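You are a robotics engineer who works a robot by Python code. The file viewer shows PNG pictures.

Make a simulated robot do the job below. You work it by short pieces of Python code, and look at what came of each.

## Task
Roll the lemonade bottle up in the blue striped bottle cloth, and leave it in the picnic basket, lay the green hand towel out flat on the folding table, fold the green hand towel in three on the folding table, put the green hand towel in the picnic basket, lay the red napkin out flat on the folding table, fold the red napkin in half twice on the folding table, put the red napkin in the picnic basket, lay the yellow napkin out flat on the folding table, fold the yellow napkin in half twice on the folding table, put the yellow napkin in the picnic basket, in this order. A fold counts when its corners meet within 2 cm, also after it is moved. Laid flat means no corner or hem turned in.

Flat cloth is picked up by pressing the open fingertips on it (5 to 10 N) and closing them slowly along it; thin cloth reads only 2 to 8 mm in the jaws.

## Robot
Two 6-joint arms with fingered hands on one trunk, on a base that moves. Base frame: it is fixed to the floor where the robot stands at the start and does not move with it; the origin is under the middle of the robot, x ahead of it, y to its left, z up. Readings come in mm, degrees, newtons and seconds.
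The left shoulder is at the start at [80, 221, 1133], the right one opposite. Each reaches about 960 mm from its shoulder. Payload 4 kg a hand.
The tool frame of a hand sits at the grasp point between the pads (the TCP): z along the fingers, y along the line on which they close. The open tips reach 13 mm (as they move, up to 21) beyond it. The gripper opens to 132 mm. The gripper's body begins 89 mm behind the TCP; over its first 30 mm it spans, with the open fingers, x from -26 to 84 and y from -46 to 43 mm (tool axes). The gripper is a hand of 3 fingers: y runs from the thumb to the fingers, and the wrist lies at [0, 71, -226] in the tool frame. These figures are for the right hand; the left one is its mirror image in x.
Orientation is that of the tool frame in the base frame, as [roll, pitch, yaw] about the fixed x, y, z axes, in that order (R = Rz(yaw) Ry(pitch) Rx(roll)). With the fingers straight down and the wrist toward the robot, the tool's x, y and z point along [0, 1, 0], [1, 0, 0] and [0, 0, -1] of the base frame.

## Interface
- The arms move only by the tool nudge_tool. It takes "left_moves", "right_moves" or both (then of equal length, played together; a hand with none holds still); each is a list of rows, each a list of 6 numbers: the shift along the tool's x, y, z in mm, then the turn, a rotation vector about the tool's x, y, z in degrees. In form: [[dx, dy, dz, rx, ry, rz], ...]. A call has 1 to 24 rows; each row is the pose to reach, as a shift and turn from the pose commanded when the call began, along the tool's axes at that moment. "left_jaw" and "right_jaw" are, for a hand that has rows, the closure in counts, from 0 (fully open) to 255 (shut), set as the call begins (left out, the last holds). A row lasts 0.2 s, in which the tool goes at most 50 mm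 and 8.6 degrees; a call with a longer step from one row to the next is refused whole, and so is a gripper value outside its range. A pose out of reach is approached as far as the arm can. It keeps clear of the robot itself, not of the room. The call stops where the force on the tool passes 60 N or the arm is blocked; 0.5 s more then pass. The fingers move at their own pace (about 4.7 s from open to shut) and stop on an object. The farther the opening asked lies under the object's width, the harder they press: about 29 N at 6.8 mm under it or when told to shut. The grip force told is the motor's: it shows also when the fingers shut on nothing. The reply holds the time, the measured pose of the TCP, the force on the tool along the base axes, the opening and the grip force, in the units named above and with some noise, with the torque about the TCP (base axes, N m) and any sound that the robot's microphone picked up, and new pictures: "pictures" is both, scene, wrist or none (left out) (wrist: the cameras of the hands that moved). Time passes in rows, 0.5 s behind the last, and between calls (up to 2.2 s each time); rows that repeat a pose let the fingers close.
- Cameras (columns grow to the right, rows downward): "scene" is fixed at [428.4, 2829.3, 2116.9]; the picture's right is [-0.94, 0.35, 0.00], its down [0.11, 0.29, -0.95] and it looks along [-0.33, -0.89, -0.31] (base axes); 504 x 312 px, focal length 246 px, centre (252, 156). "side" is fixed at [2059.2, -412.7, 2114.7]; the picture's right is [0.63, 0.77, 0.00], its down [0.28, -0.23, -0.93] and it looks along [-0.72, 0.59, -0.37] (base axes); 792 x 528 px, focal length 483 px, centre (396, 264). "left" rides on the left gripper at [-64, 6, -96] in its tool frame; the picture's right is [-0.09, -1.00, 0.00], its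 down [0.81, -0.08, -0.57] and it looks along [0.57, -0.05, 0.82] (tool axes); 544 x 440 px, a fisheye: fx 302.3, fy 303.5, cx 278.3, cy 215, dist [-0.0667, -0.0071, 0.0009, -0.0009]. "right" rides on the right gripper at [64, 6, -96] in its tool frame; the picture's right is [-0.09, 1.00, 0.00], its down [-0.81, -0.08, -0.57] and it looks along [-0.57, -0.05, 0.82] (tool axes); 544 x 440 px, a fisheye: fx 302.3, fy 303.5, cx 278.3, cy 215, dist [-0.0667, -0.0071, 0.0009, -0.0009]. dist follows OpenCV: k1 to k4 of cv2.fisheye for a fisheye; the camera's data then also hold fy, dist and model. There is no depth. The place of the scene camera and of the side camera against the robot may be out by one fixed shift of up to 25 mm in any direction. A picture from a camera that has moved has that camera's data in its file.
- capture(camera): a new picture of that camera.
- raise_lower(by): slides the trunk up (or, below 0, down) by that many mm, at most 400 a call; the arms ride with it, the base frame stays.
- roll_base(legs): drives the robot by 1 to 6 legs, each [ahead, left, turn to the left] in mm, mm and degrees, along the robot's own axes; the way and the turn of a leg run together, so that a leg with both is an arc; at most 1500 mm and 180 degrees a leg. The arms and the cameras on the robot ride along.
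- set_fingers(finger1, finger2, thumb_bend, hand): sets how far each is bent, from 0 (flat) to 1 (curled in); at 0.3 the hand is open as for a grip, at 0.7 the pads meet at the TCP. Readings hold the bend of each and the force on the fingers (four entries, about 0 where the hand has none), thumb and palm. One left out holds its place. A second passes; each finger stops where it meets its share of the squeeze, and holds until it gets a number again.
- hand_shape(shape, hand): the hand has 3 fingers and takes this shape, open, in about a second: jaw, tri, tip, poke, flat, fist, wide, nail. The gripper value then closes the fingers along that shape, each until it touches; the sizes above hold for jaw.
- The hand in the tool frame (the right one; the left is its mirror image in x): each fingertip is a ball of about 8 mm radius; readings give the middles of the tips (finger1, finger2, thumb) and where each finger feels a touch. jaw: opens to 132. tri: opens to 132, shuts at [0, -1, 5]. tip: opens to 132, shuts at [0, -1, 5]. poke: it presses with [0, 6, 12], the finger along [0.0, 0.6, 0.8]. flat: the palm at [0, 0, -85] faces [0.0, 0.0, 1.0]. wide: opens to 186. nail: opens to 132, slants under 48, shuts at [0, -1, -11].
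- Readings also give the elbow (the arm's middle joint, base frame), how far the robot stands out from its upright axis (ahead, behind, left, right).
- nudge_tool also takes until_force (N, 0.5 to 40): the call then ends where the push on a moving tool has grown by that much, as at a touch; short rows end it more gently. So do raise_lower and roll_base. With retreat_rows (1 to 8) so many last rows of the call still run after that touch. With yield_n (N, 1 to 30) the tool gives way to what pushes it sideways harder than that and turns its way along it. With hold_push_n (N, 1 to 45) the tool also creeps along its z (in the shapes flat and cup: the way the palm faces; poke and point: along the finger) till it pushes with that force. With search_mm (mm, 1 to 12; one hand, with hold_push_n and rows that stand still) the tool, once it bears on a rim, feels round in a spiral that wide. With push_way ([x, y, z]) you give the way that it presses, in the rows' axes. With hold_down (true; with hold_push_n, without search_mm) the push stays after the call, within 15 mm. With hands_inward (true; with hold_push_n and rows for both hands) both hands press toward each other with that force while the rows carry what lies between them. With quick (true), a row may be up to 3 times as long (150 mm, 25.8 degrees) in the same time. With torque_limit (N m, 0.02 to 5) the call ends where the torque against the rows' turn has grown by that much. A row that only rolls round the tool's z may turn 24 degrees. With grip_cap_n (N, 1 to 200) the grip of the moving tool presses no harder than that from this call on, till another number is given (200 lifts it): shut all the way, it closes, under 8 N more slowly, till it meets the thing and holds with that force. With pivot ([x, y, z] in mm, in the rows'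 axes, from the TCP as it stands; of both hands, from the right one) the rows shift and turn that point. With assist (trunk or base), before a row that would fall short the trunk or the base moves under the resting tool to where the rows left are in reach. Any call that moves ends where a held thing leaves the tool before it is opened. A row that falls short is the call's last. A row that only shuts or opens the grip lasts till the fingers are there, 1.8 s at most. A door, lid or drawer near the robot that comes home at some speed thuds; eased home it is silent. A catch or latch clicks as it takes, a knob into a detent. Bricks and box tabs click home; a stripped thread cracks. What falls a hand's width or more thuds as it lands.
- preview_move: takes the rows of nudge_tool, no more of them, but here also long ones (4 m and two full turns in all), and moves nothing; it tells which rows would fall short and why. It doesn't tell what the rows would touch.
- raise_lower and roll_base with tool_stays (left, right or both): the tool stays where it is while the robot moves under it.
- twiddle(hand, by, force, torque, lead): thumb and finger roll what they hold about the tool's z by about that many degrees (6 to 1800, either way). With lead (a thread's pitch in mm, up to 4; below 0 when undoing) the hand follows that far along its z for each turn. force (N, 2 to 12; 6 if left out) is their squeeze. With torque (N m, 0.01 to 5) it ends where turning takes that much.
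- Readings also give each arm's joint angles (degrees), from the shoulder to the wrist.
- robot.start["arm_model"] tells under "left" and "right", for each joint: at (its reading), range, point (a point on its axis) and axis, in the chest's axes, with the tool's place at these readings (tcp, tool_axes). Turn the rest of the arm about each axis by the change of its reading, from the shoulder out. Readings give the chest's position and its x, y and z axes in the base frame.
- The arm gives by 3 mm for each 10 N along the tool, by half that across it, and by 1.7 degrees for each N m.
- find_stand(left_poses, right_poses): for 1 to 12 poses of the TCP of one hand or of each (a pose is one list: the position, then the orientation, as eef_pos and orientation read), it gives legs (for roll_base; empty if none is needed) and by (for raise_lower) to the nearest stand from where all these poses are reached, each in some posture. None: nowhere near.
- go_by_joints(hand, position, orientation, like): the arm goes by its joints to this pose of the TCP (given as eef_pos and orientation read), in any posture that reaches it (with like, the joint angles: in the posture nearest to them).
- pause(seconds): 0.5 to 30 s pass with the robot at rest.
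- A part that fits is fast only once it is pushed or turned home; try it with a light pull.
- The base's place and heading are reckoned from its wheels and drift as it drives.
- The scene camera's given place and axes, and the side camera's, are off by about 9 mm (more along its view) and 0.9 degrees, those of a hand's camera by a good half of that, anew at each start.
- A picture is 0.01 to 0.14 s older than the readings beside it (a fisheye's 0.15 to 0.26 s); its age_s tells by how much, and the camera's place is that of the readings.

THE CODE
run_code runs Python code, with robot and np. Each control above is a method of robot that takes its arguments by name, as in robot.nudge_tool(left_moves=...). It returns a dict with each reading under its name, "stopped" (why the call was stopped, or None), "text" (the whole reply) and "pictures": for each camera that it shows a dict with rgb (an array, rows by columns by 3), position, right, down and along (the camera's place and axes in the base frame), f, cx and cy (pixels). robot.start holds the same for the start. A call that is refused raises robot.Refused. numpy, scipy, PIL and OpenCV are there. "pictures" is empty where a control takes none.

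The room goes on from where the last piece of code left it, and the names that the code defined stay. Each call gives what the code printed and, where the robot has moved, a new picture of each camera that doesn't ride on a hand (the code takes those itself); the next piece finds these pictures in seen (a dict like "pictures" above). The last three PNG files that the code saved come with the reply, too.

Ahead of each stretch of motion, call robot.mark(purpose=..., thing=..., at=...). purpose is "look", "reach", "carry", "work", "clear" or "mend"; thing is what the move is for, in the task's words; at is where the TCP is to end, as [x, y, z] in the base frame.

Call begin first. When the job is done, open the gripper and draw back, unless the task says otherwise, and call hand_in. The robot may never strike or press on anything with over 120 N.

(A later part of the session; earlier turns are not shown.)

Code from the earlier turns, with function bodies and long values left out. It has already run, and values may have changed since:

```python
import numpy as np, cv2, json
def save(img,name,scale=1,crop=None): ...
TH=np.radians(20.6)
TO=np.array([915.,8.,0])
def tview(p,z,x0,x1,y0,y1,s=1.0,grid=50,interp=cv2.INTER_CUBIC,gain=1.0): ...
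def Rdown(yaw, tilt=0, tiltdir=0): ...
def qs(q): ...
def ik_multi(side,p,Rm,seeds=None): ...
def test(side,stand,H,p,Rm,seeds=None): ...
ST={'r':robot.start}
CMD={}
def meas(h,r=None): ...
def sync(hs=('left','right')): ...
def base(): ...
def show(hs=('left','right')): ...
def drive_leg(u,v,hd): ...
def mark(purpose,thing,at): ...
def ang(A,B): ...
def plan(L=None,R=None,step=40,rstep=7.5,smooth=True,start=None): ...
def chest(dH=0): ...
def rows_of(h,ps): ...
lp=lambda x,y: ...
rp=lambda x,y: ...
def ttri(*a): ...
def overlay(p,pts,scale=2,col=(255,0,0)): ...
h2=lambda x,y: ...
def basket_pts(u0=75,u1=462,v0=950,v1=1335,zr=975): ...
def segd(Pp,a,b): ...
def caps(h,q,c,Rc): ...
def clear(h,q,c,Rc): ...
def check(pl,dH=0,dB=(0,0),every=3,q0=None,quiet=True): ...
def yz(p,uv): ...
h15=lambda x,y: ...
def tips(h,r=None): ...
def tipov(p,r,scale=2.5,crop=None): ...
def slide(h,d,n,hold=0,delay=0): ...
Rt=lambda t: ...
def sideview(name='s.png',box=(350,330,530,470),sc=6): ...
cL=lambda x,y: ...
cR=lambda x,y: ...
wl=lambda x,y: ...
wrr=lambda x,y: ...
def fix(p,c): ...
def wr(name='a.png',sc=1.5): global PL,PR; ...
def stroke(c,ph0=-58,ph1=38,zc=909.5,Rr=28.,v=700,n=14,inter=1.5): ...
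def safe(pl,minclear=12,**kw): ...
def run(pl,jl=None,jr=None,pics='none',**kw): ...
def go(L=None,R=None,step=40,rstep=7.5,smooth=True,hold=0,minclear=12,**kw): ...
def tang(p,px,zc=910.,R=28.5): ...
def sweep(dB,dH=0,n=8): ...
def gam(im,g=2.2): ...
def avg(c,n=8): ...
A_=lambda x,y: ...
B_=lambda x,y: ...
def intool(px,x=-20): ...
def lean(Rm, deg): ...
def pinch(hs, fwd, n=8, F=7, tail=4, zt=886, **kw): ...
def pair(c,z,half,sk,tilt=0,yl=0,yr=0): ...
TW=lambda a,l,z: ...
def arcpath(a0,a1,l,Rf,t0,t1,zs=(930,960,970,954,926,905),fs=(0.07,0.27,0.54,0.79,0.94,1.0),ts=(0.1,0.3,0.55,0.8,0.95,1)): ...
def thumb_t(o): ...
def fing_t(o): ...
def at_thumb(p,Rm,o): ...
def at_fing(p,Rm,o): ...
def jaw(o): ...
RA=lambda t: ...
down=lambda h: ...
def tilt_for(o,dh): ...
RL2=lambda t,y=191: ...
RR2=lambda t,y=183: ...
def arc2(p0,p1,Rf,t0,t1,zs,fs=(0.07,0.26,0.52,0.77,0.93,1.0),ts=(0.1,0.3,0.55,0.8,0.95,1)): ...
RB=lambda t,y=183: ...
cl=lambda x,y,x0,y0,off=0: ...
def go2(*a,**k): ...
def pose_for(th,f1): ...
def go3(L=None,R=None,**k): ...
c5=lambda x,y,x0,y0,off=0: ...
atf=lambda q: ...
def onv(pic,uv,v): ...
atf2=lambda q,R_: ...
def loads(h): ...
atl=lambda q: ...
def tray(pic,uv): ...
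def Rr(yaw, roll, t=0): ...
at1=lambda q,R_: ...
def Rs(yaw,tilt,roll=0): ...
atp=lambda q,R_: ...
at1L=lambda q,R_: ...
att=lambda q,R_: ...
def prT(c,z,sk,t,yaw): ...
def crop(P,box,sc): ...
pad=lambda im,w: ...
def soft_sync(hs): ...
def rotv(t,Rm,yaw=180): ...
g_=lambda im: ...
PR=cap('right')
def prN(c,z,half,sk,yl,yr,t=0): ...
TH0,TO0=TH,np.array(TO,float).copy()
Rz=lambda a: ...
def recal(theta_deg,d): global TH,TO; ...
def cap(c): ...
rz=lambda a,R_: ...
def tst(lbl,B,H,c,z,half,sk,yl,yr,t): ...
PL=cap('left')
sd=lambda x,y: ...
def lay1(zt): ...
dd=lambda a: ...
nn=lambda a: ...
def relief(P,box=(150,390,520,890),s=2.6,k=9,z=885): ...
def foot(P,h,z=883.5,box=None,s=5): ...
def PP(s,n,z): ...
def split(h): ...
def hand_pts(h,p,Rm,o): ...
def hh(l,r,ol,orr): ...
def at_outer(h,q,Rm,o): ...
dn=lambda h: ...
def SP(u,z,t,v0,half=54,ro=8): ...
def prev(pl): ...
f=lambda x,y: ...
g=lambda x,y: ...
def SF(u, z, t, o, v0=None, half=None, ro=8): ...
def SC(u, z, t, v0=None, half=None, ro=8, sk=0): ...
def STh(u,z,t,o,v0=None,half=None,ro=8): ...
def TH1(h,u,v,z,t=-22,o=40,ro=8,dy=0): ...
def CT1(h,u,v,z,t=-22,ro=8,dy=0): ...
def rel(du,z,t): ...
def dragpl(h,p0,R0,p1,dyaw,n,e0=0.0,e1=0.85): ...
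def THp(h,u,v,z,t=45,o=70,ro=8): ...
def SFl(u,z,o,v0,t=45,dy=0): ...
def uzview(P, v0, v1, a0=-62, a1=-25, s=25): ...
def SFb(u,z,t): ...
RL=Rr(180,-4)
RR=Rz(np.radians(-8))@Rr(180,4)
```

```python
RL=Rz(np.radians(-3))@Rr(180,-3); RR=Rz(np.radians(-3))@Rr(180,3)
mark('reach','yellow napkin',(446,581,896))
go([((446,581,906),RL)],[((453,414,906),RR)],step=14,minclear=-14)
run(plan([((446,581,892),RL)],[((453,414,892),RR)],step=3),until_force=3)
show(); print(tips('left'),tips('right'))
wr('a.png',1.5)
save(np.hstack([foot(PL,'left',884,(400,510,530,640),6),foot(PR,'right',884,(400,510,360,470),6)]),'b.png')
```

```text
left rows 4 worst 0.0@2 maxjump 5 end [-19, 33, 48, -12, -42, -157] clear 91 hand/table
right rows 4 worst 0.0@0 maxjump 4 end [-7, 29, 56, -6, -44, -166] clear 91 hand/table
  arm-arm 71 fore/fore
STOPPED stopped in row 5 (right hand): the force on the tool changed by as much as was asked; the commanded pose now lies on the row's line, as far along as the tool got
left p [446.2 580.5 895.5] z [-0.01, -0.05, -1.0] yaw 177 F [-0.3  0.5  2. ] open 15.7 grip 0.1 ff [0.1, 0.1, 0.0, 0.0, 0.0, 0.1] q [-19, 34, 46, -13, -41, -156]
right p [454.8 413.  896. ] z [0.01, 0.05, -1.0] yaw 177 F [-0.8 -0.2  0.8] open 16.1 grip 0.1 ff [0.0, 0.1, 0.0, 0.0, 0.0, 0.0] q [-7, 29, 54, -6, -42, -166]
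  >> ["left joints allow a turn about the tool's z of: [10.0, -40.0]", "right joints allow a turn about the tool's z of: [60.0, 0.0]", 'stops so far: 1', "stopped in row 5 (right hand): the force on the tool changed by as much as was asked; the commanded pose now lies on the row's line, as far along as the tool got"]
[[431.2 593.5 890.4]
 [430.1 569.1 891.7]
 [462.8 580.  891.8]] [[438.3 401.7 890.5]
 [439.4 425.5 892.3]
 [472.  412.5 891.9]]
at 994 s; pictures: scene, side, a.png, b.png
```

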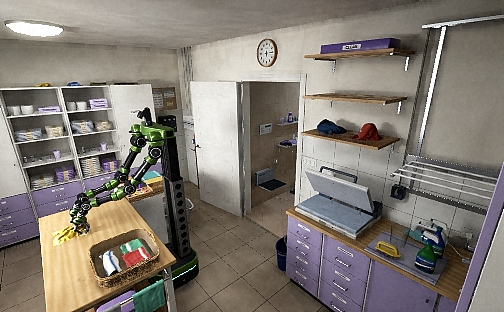

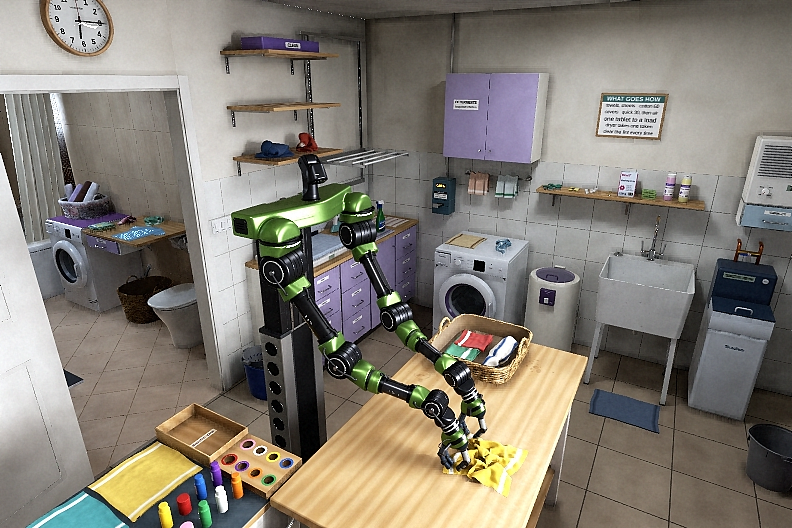

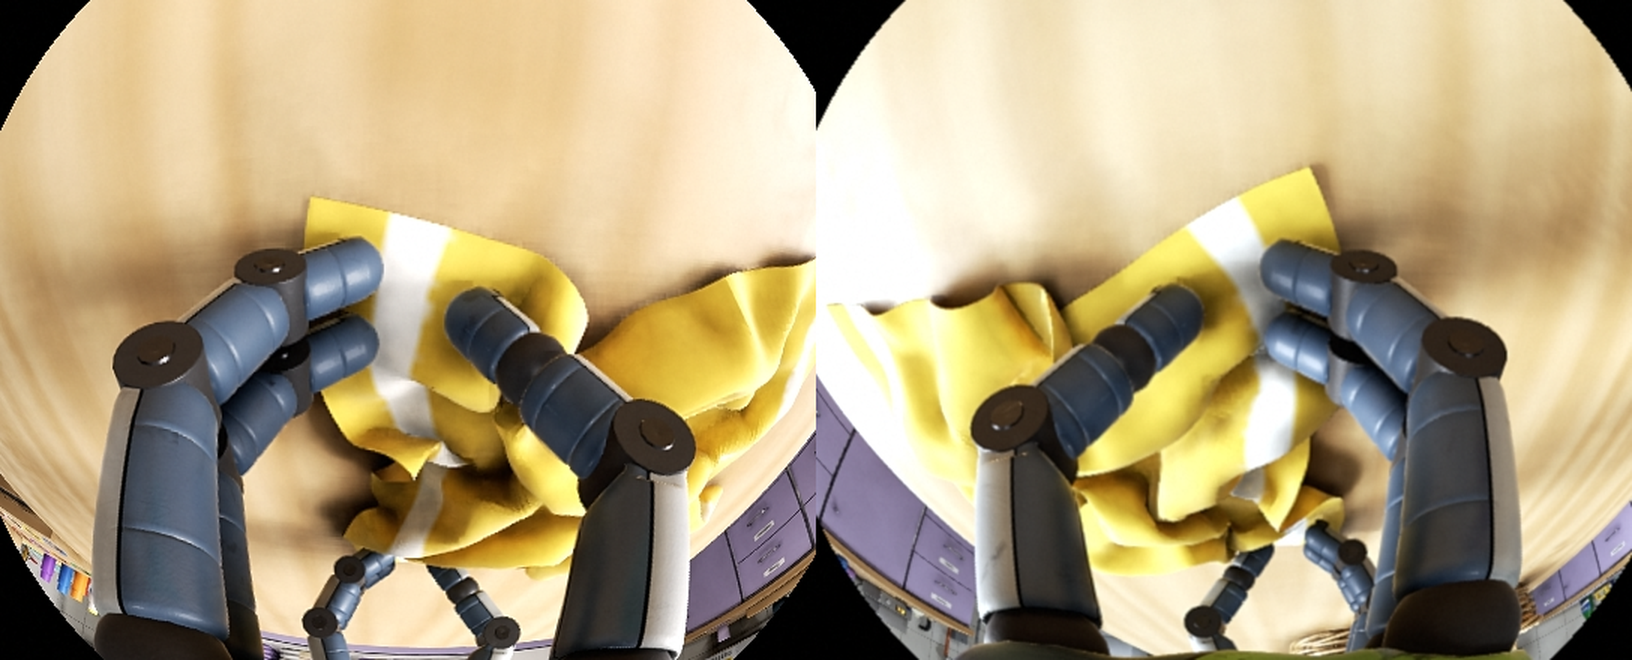

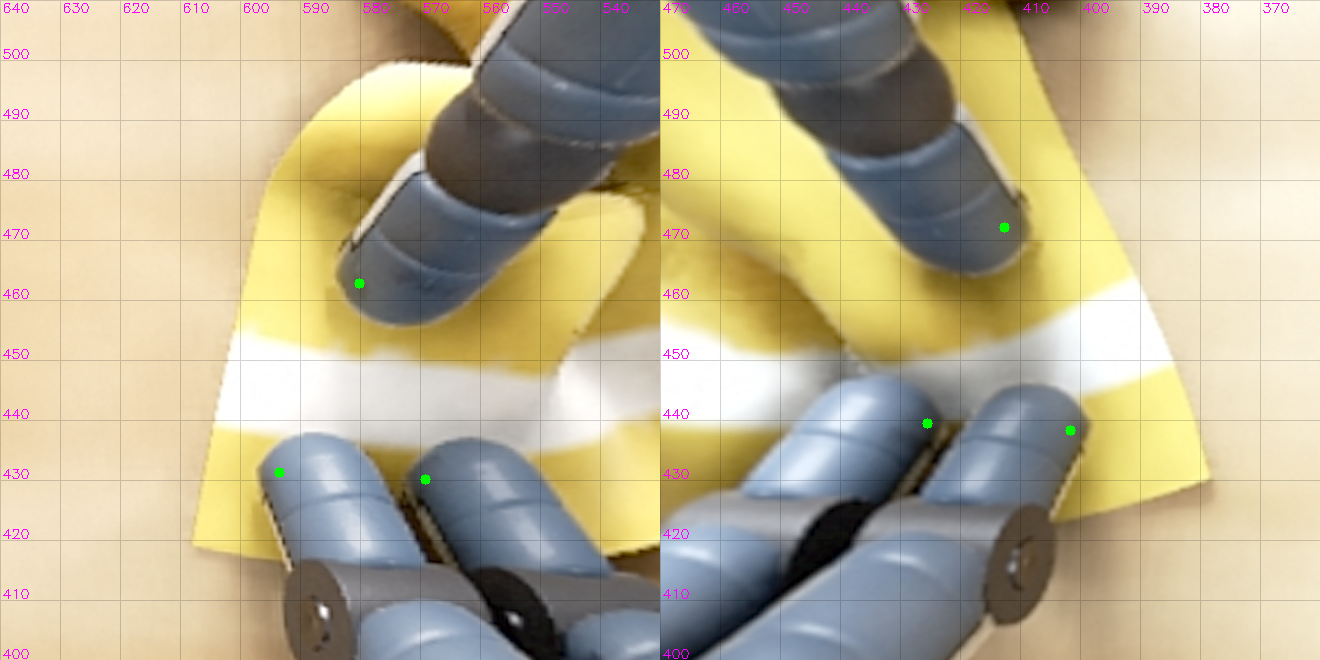

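```python
soft_sync(('left','right'))
zL=CMD['left'][0][2]-0.3; zR=CMD['right'][0][2]-0.6
RL2=Rz(np.radians(10))@RL; RR2=Rz(np.radians(-17))@RR
CMD['left']=(CMD['left'][0],RL); CMD['right']=(CMD['right'][0],RR)
Lw=[((415,606,zL),Rz(np.radians(6))@RL),((340,640,zL),RL2),((230,662,zL),RL2)]
Rw=[((420,404,zR),Rz(np.radians(-10))@RR),((342,406,zR),RR2),((232,424,zR),RR2)]
pl=plan(Lw,Rw,step=[8,11,12]); pl={h:[CMD[h]]*2+pl[h] for h in pl}
safe(pl,-14)
mark('work','yellow napkin',(230,662,zL))
try: run(pl,hold_push_n=3.5)
except RuntimeError as e: print(e)
show(); print(tips('left'),tips('right'))
wr('a.png',1.5)
S=cap('side'); S['rgb']=avg('side')
save(np.hstack([tview(S,884,160,560,340,720,s=1.8),tview(PL,884,160,560,340,720,s=1.8)]),'b.png')
```

```text
left rows 24 worst 0.0@13 maxjump 3 end [-20, -6, 100, -18, -57, -147] clear 79 hand/table
right rows 24 worst 0.0@2 maxjump 3 end [-17, -6, 100, -24, -61, -136] clear 80 hand/table
  arm-arm 71 fore/fore
left p [229.5 663.1 895.4] z [0.01, -0.05, -1.0] yaw -173 F [0.2 0.4 3.8] open 16.4 grip 0.1 ff [0.0, 0.0, 0.0, 0.0, 0.0, 0.0] q [-20, -6, 100, -18, -57, -148]
right p [231.  424.9 896. ] z [0.02, 0.05, -1.0] yaw 160 F [ 2.  -0.1  4. ] open 15.8 grip 0.1 ff [0.0, 0.1, 0.1, 0.0, 0.0, 0.0] q [-17, -7, 100, -24, -60, -136]
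  >> ["left joints allow a turn about the tool's z of: [10.0, -100.0]", "right joints allow a turn about the tool's z of: [90.0, -20.0]", 'stops so far: 1']
[[211.3 673.  889. ]
 [215.6 649.2 891.5]
 [246.  665.4 891.9]] [[211.9 418.9 890.4]
 [219.9 441.4 892.4]
 [247.3 419.5 891.9]]
at 1000 s; pictures: scene, side, a.png, b.png
```

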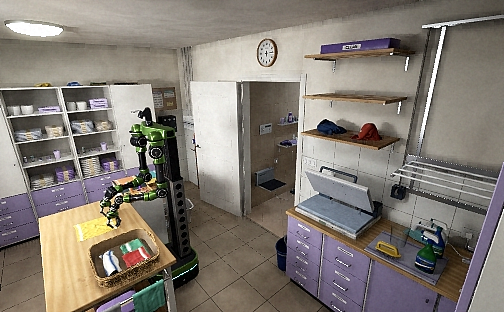

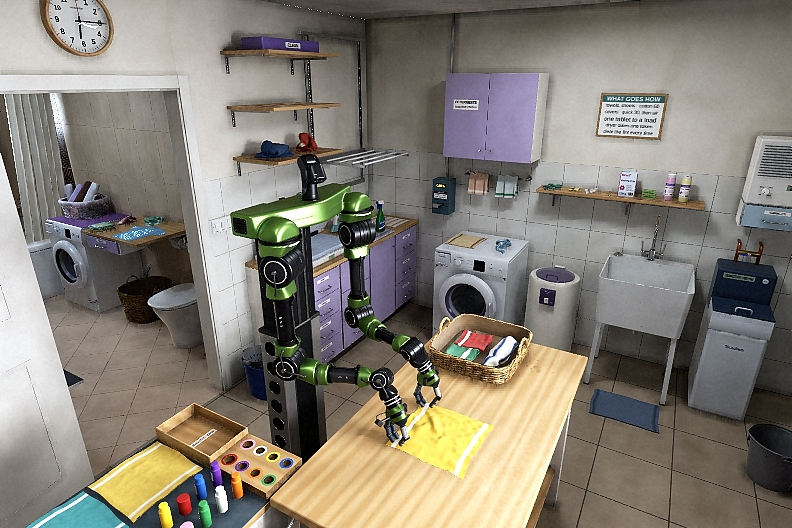

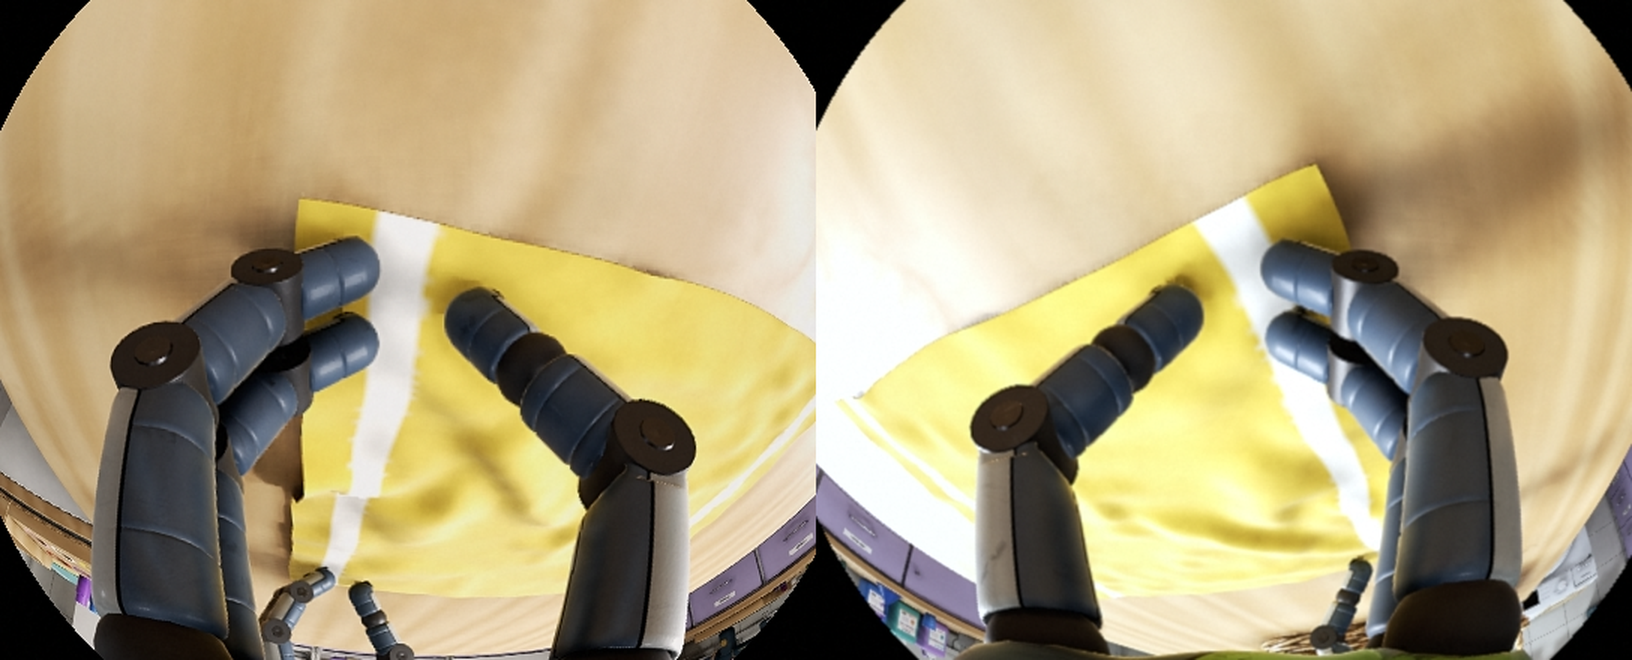

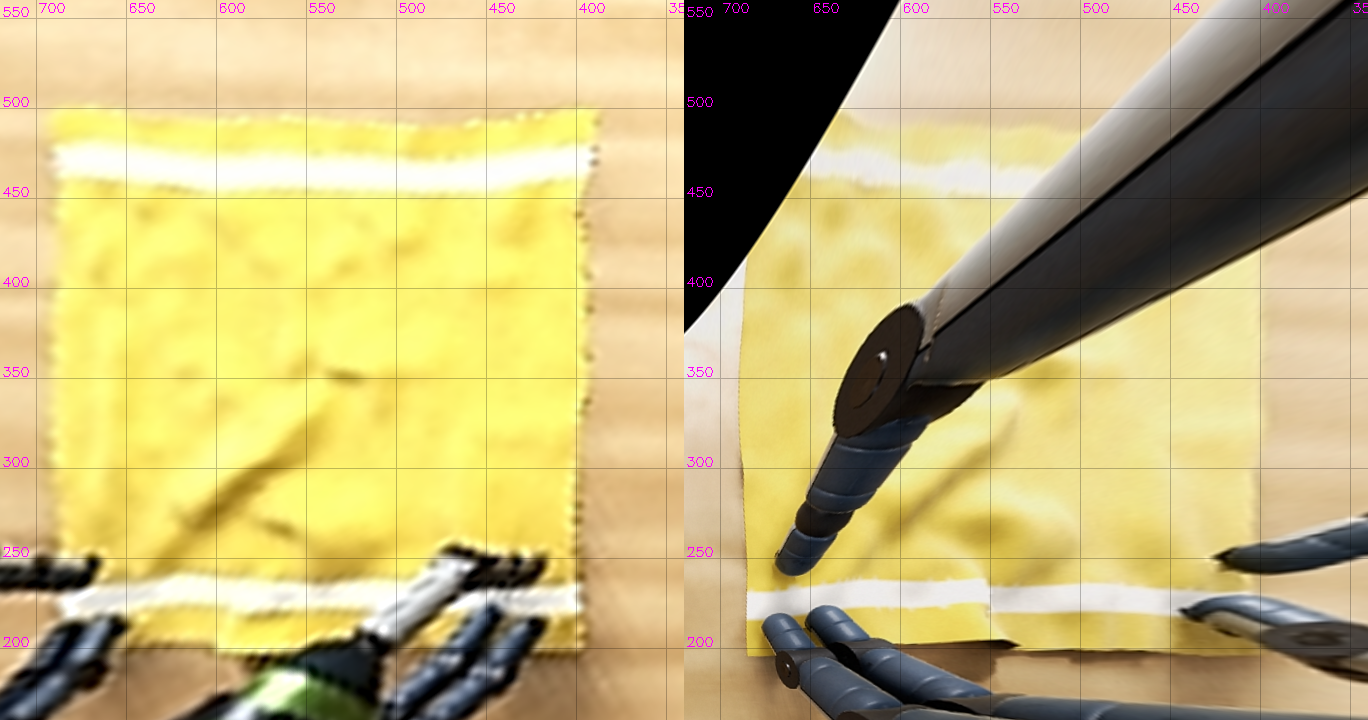

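```python
p,_=meas('left'); zL=p[2]-1.0; CMD['left']=(np.r_[CMD['left'][0][:2],zL],RL2)
p,_=meas('right'); zR=p[2]-1.0; CMD['right']=(np.r_[CMD['right'][0][:2],zR],RR2)
Lw=[((180,673,zL),RL2),((110,680,zL),RL2),((51,683,zL),RL2)]
Rw=[((181.5,424.5,zR),RR2),((111.5,430,zR),RR2),((52,433,zR),RR2)]
pl=plan(Lw,Rw,step=[11,12,10])
safe(pl,-14)
mark('work','yellow napkin',(51,683,zL))
try: run(pl,hold_push_n=3.5)
except RuntimeError as e: print(e)
show(); print(tips('left'),tips('right'))
wr('a.png',1.5)
S=cap('side'); S['rgb']=avg('side')
save(np.hstack([tview(S,884,-20,380,370,750,s=1.8),tview(PL,884,-20,380,370,750,s=1.8)]),'b.png')
```

```text
left rows 17 worst 0.0@3 maxjump 2 end [-33, -32, 119, -28, -56, -130] clear 79 hand/table
right rows 17 worst 0.0@16 maxjump 2 end [-36, -31, 118, -34, -65, -114] clear 80 hand/table
  arm-arm 111 fore/fore
left p [ 50.1 683.7 895.1] z [0.01, -0.05, -1.0] yaw -173 F [0.9 0.6 3.2] open 16.3 grip 0.0 ff [0.0, 0.0, 0.0, 0.0, 0.0, 0.1] q [-33, -32, 119, -28, -56, -129]
right p [ 50.6 434.1 895.9] z [0.02, 0.05, -1.0] yaw 160 F [ 1.4 -0.3  3.3] open 16.9 grip 0.1 ff [0.0, 0.0, 0.0, 0.1, 0.0, 0.1] q [-37, -31, 118, -35, -65, -113]
  >> ["left joints allow a turn about the tool's z of: [20.0, -80.0]", "right joints allow a turn about the tool's z of: [70.0, -30.0]", 'stops so far: 1']
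[[ 32.9 693.5 888.9]
 [ 36.2 669.7 891.2]
 [ 66.6 685.9 891.5]] [[ 30.  429.5 889.7]
 [ 39.5 450.5 892.3]
 [ 66.9 428.6 891.7]]
at 1004 s; pictures: scene, side, a.png, b.png
```

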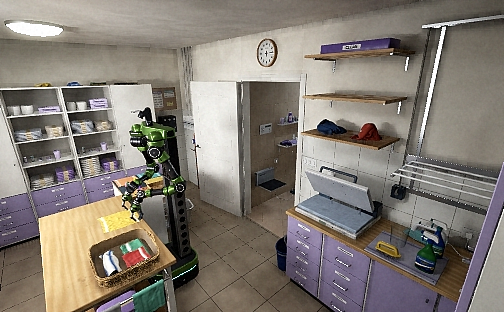

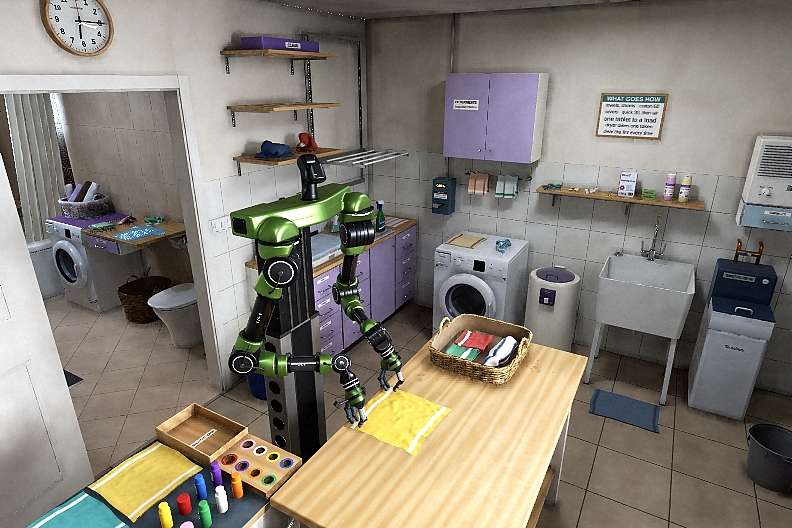

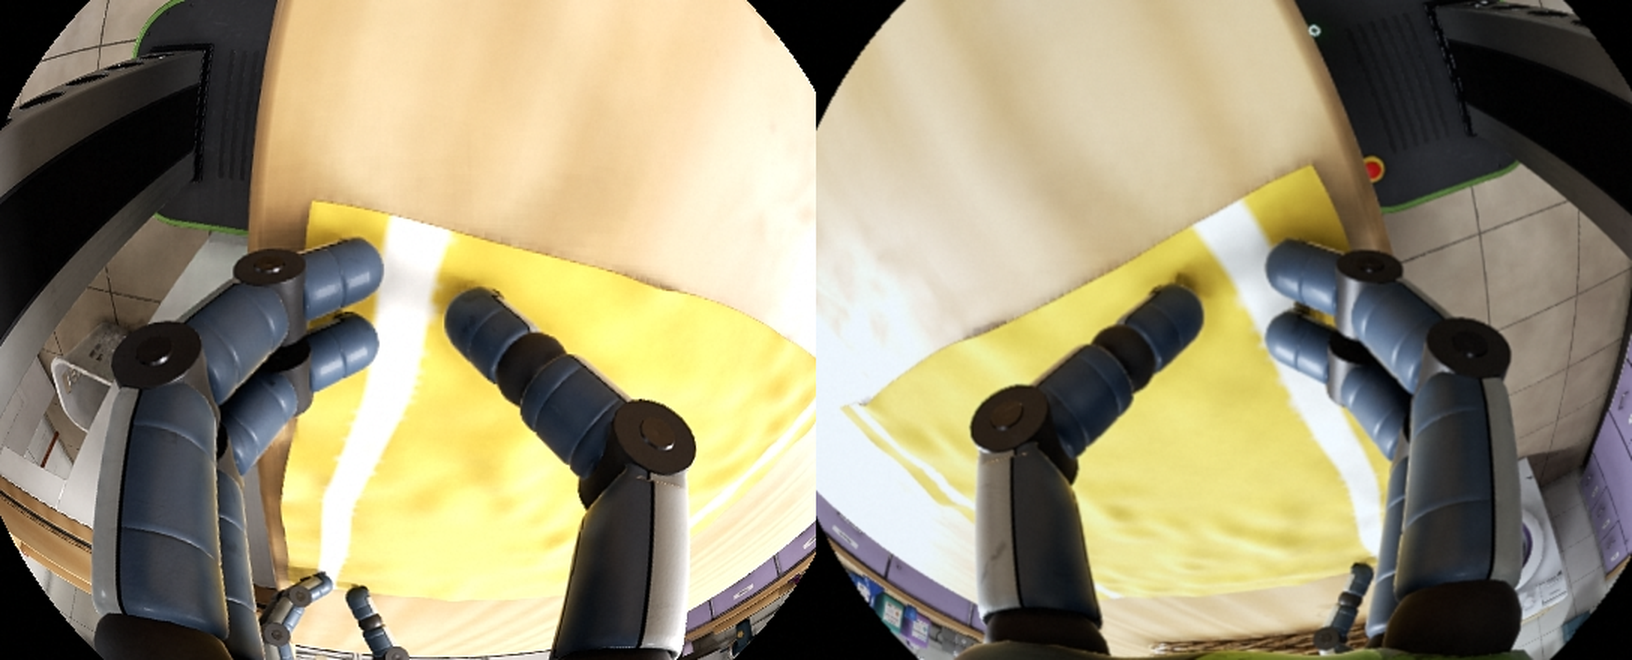

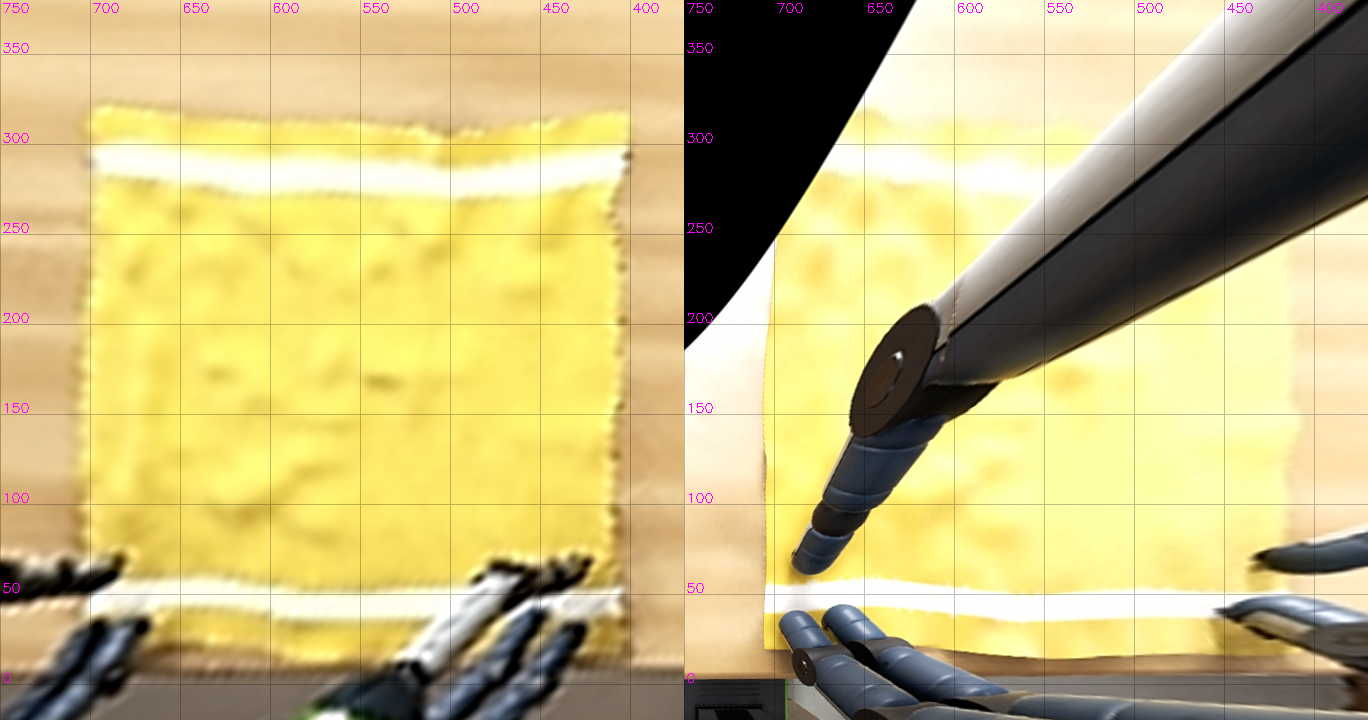

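```python
sync()
mark('clear','yellow napkin',(75,685,975))
go([(CMD['left'][0]+[0,0,16],RL2),((75,686,975),Rz(np.radians(4))@rotv(16,Rr(180,-3)))],[(CMD['right'][0]+[0,0,16],RR2),((75,428,975),Rz(np.radians(-6))@rotv(16,Rr(180,3)))],step=[7,20],minclear=-14)
wr('a.png',1.5); Q1,Q2=PL,PR
Q1['rgb']=avg('left'); Q2['rgb']=avg('right')
mark('reach','yellow napkin',(-10,686,975))
ST['r']=robot.roll_base(legs=[drive_leg(-330,558,0)]); sync(); show(); print(base())
wr('a.png',1.5)
S=cap('side'); S['rgb']=avg('side')
save(np.hstack([tview(Q1,884,-20,380,370,750,s=1.8),tview(Q2,884,-20,380,370,750,s=1.8)]),'b.png')
save(np.hstack([tview(S,884,-20,380,370,750,s=1.8),tview(PL,884,-20,380,370,750,s=1.8)]),'c.png')
```

```text
left rows 6 worst 0.0@4 maxjump 5 end [-40, -38, 130, -43, -53, -122] clear 84 hand/table
right rows 6 worst 0.0@0 maxjump 4 end [-39, -38, 130, -44, -54, -120] clear 85 hand/table
  arm-arm 120 fore/fore
left p [ -4.7 685.8 972. ] z [0.27, -0.03, -0.96] yaw -176 F [0.1 0.3 0.7] open 16.3 grip 0.1 ff [0.0, 0.0, 0.0, 0.0, 0.0, 0.0] q [-40, -38, 130, -43, -53, -121]
right p [ -4.8 427.3 972. ] z [0.27, 0.02, -0.96] yaw 174 F [ 0.2 -0.6 -1.2] open 16.2 grip 0.1 ff [0.1, 0.0, 0.0, 0.0, 0.0, 0.0] q [-40, -38, 130, -44, -54, -120]
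  >> ['stops so far: 1']
(np.float64(-326.0852586737607), np.float64(553.3520000117716), np.float64(-0.13000000000000256))
at 1009 s; pictures: scene, side, a.png, b.png, c.png
```

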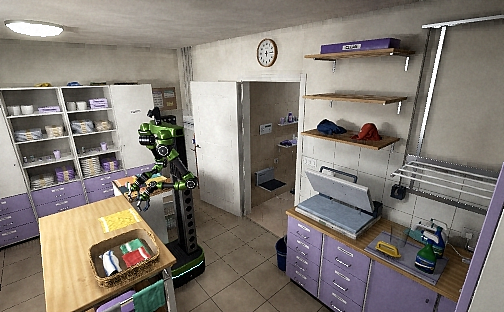

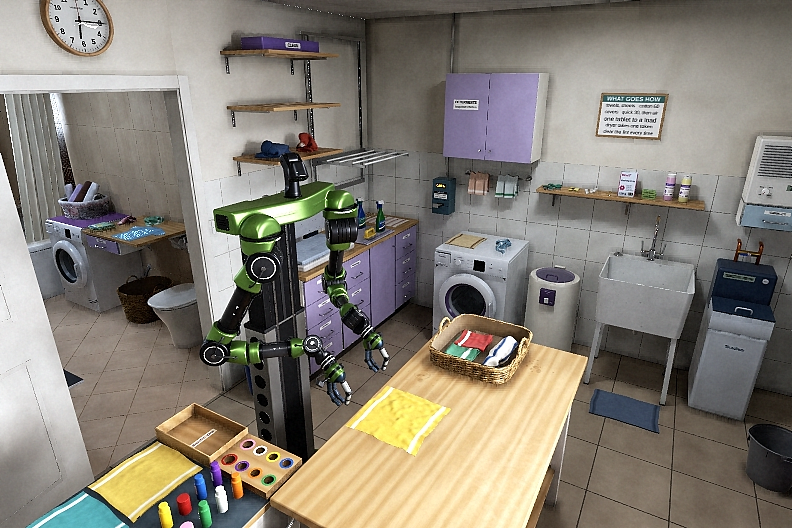

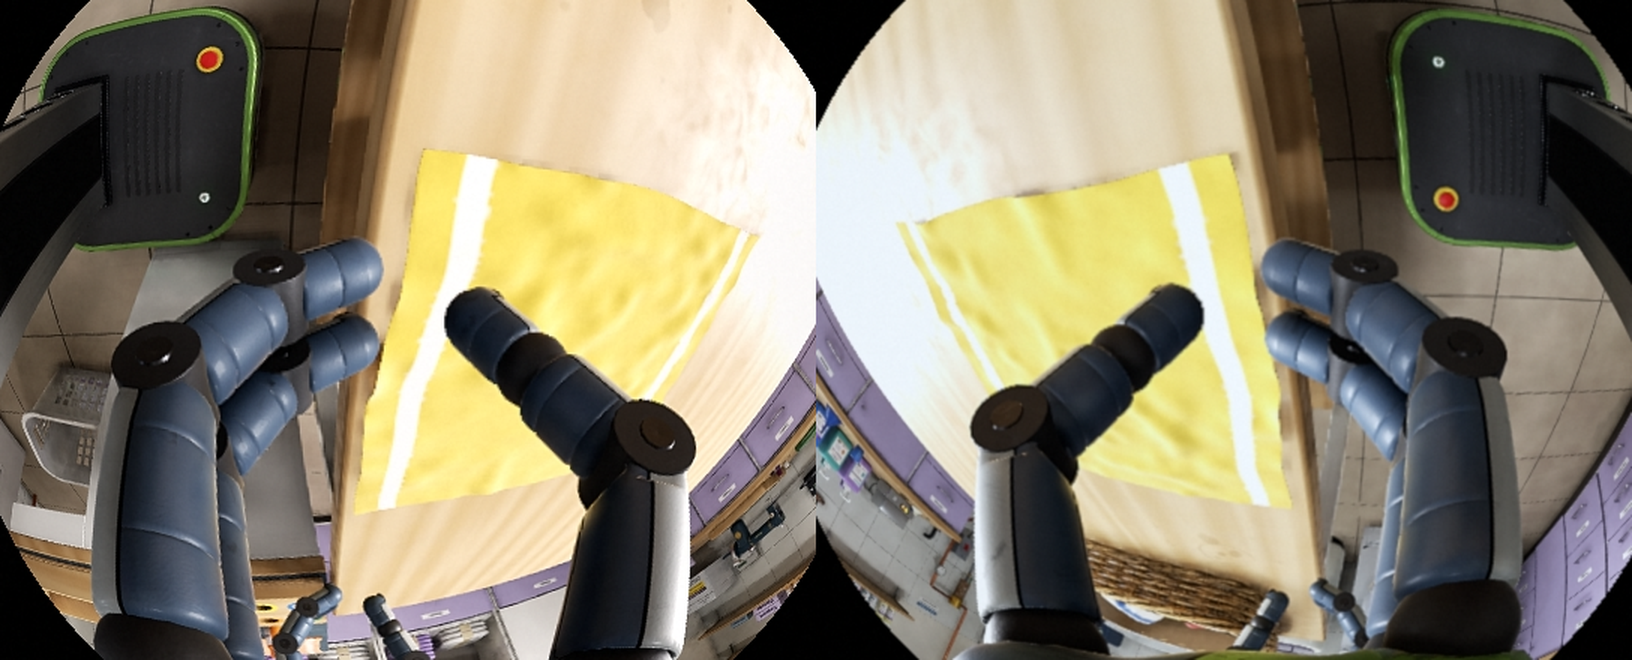

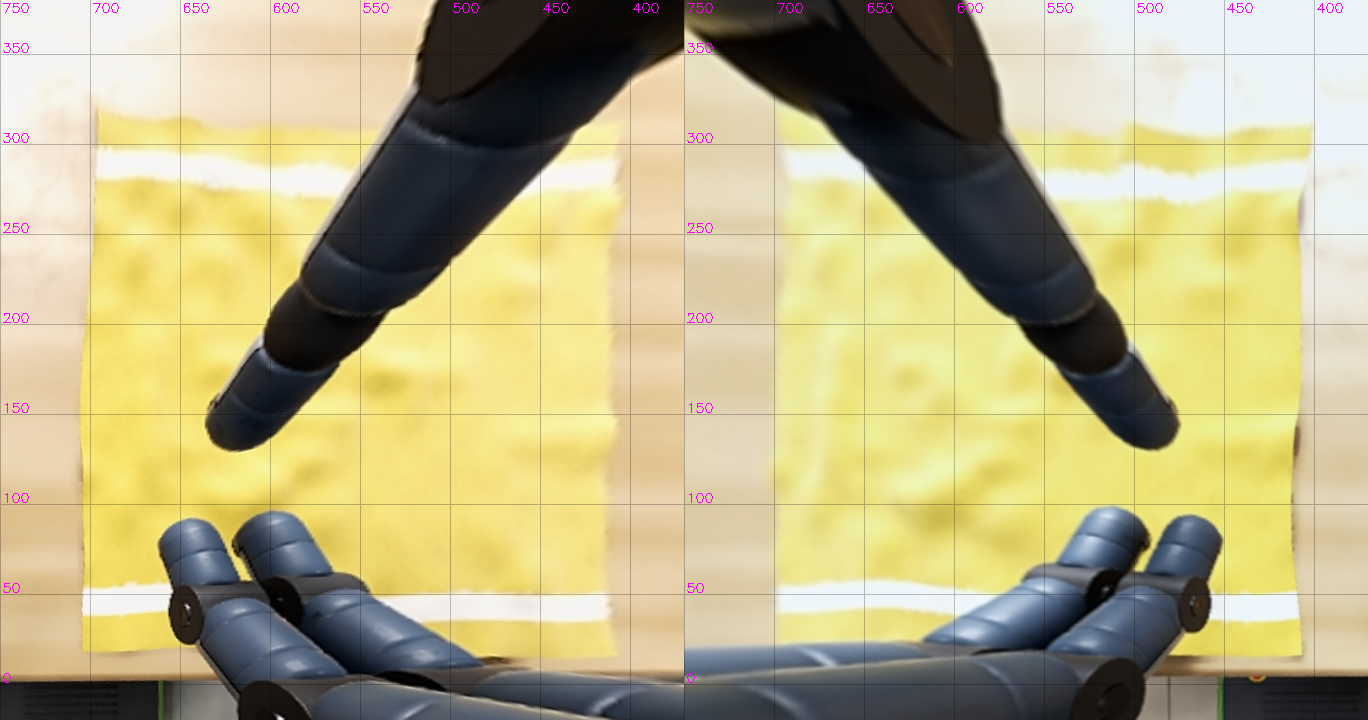

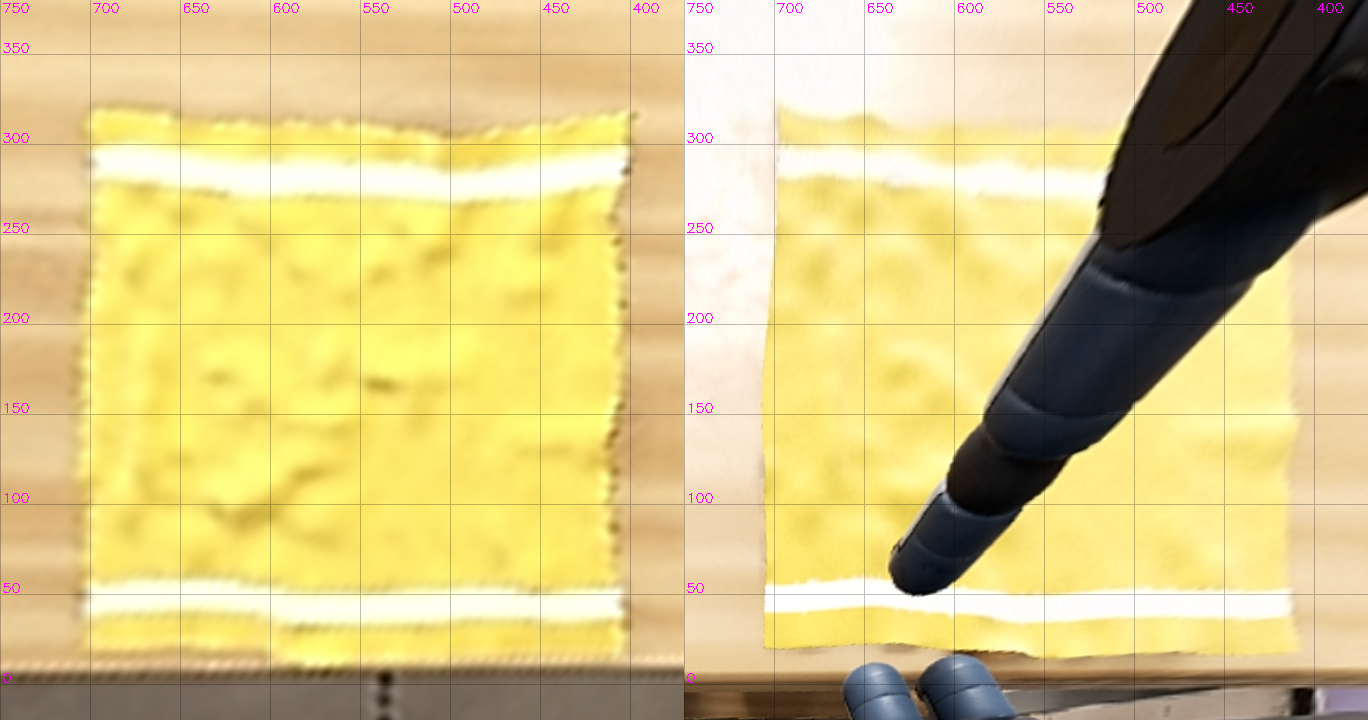

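```python
V0=556.5; HF=128; t_=58; o=78; RO=2
def TT(u,z,t=None,o_=None): return STh(u,z,t_ if t is None else t,o if o_ is None else o_,ro=RO)
def FF(u,z,t=None,o_=None): return SF(u,z,t_ if t is None else t,o if o_ is None else o_,ro=RO)
wp=[TT(-2,950,40),TT(15,912,56),TT(60,901),TT(72,897)]
pl=plan([w[0] for w in wp],[w[1] for w in wp],step=[12,12,13,8],rstep=3.5)
safe(pl,-30); prev(pl)
for i in range(0,len(pl['left']),2):
    oo=min(78,16+5.6*(i+1)); P=hand_pts('left',*pl['left'][i],oo); d=np.hypot(np.maximum(0,2-P[:,0]),np.maximum(0,np.maximum(P[:,2]-882,849-P[:,2]))).min()
    print(i,round(oo),round(d,1),end=' | ')
```

```text
left rows 17 worst 0.0@15 maxjump 10 end [-55, -27, 78, -121, -68, -41] clear 14 hand/table
right rows 17 worst 0.0@10 maxjump 10 end [-53, -27, 78, -122, -67, -40] clear 14 hand/table
  arm-arm 139 fore/fore
every row is in reach
left fingertips at the last pose, as now bent (base frame): [[706.0, 688.0, 843.0], [716.0, 666.0, 844.0], [726.0, 683.0, 872.0]]
right fingertips at the last pose, as now bent (base frame): [[820.0, 432.0, 843.0], [809.0, 453.0, 844.0], [830.0, 449.0, 872.0]]
0 22 80.9 | 2 33 77.2 | 4 44 71.1 | 6 55 61.9 | 8 66 46.9 | 10 78 32.4 | 12 78 24.2 | 14 78 19.1 | 16 78 14.0 |
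at 1009 s; pictures: scene, side
```

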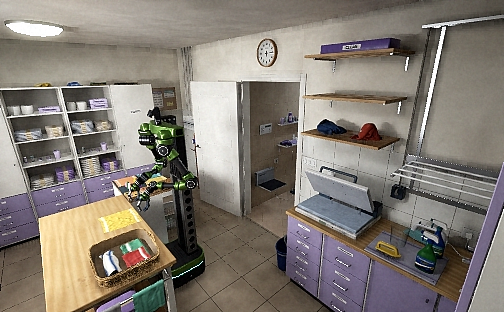

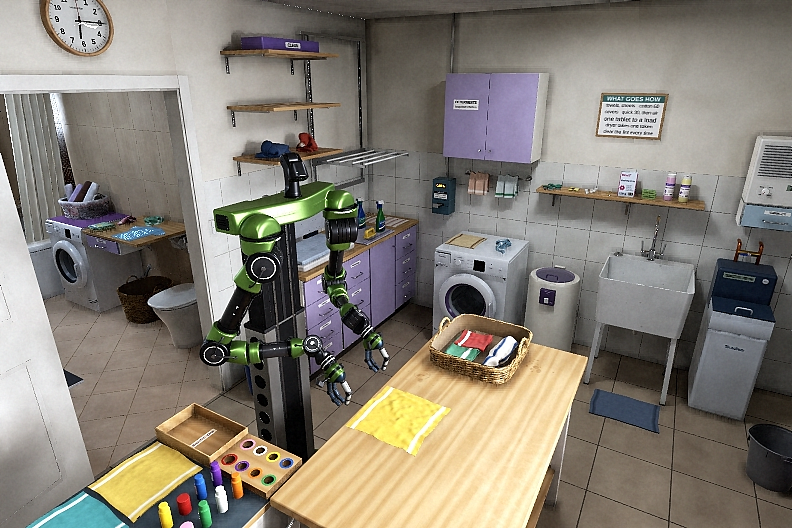

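```python
mark('reach','yellow napkin',TT(72,890)[0][0])
w=TT(72,890.2); pl={h:pl[h]+[(pl[h][-1][0]+(w[i][0]-pl[h][-1][0])*s,w[i][1]) for s in(0.5,0.85,1)] for i,h in enumerate(('left','right'))}
try: run(pl,jl=jaw(o),jr=jaw(o))
except RuntimeError as e: print(e)
show(); print(tips('left'),tips('right'))
```

```text
left p [ 42.8 684.7 852.5] z [0.85, -0.04, -0.53] yaw -180 F [ 1.2 -0.5  1.8] open 77.8 grip 0.1 ff [0.1, 0.0, 0.1, 0.0, 0.0, 0.1] q [-55, -26, 76, -121, -69, -40]
right p [ 42.5 428.2 852.7] z [0.85, 0.03, -0.53] yaw 180 F [ 0.4 -1.1 -1.6] open 78.6 grip 0.1 ff [0.1, 0.1, 0.0, 0.0, 0.0, 0.0] q [-54, -26, 76, -122, -69, -39]
  >> ["left joints allow a turn about the tool's z of: [30.0, -300.0]", "right joints allow a turn about the tool's z of: [310.0, -30.0]", 'stops so far: 1']
[[ 22.1 696.3 809.6]
 [ 23.  672.5 809.9]
 [ 70.9 685.8 891. ]] [[ 23.6 416.3 810.2]
 [ 23.9 440.  810.7]
 [ 71.1 428.  891.8]]
at 1013 s; pictures: scene, side
```

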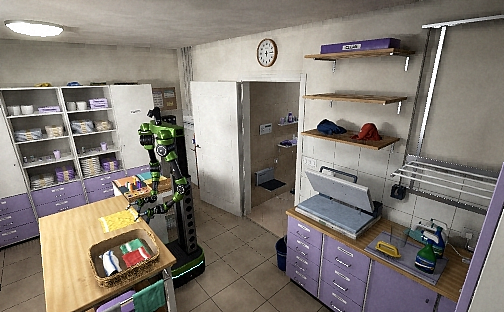

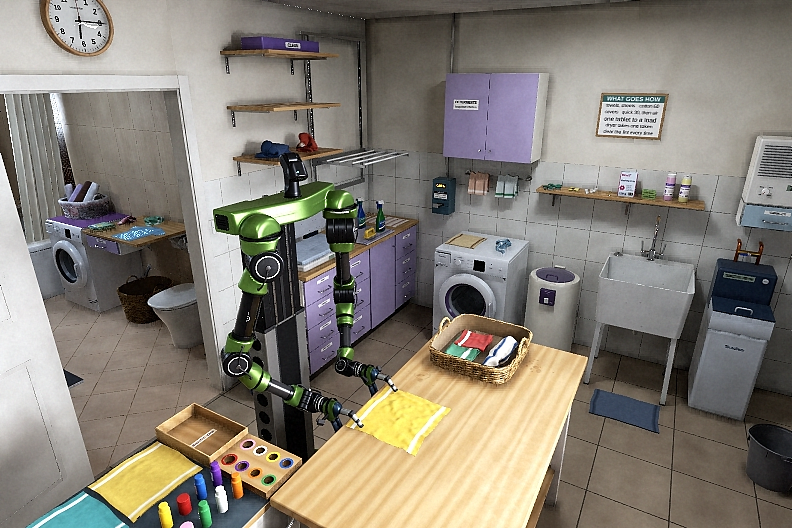

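```python
pl={}
for h,dz,du in(('left',-2.6,-58),('right',-3.3,-55)):
    p,Rm=CMD[h]; p=p+[0,0,dz]; pl[h]=[(p,Rm)]*2+[(p+[du*(i+1)/10,0,0],Rm) for i in range(10)]
mark('work','yellow napkin',pl['left'][-1][0])
try: run(safe(pl,-30))
except RuntimeError as e: print(e)
show(); print(tips('left'),tips('right'))
wr('a.png',1.5)
```

```text
left rows 12 worst 0.0@8 maxjump 4 end [-87, -28, 76, -99, -92, -47] clear 9 hand/table
right rows 12 worst 0.0@8 maxjump 4 end [-85, -28, 76, -100, -91, -46] clear 8 hand/table
  arm-arm 152 fore/fore
left p [-15.2 684.7 850. ] z [0.85, -0.04, -0.53] yaw -180 F [ 2.3 -0.8  2.9] open 78.4 grip 0.0 ff [0.0, 0.0, 0.0, 0.1, 0.0, 0.0] q [-89, -28, 76, -98, -93, -47]
right p [-12.3 427.8 850. ] z [0.85, 0.03, -0.53] yaw 180 F [ 1.  -0.5  1.5] open 78.4 grip 0.1 ff [0.1, 0.1, 0.0, 0.1, 0.0, 0.0] q [-87, -28, 76, -99, -92, -46]
  >> ["left joints allow a turn about the tool's z of: [60.0, -270.0]", "right joints allow a turn about the tool's z of: [280.0, -50.0]", 'stops so far: 1']
[[-35.8 696.4 807.1]
 [-35.  672.5 807.3]
 [ 14.3 684.6 889.8]] [[-31.1 415.9 807.5]
 [-30.8 439.5 807.9]
 [ 16.7 427.8 889.5]]
at 1016 s; pictures: scene, side, a.png
```

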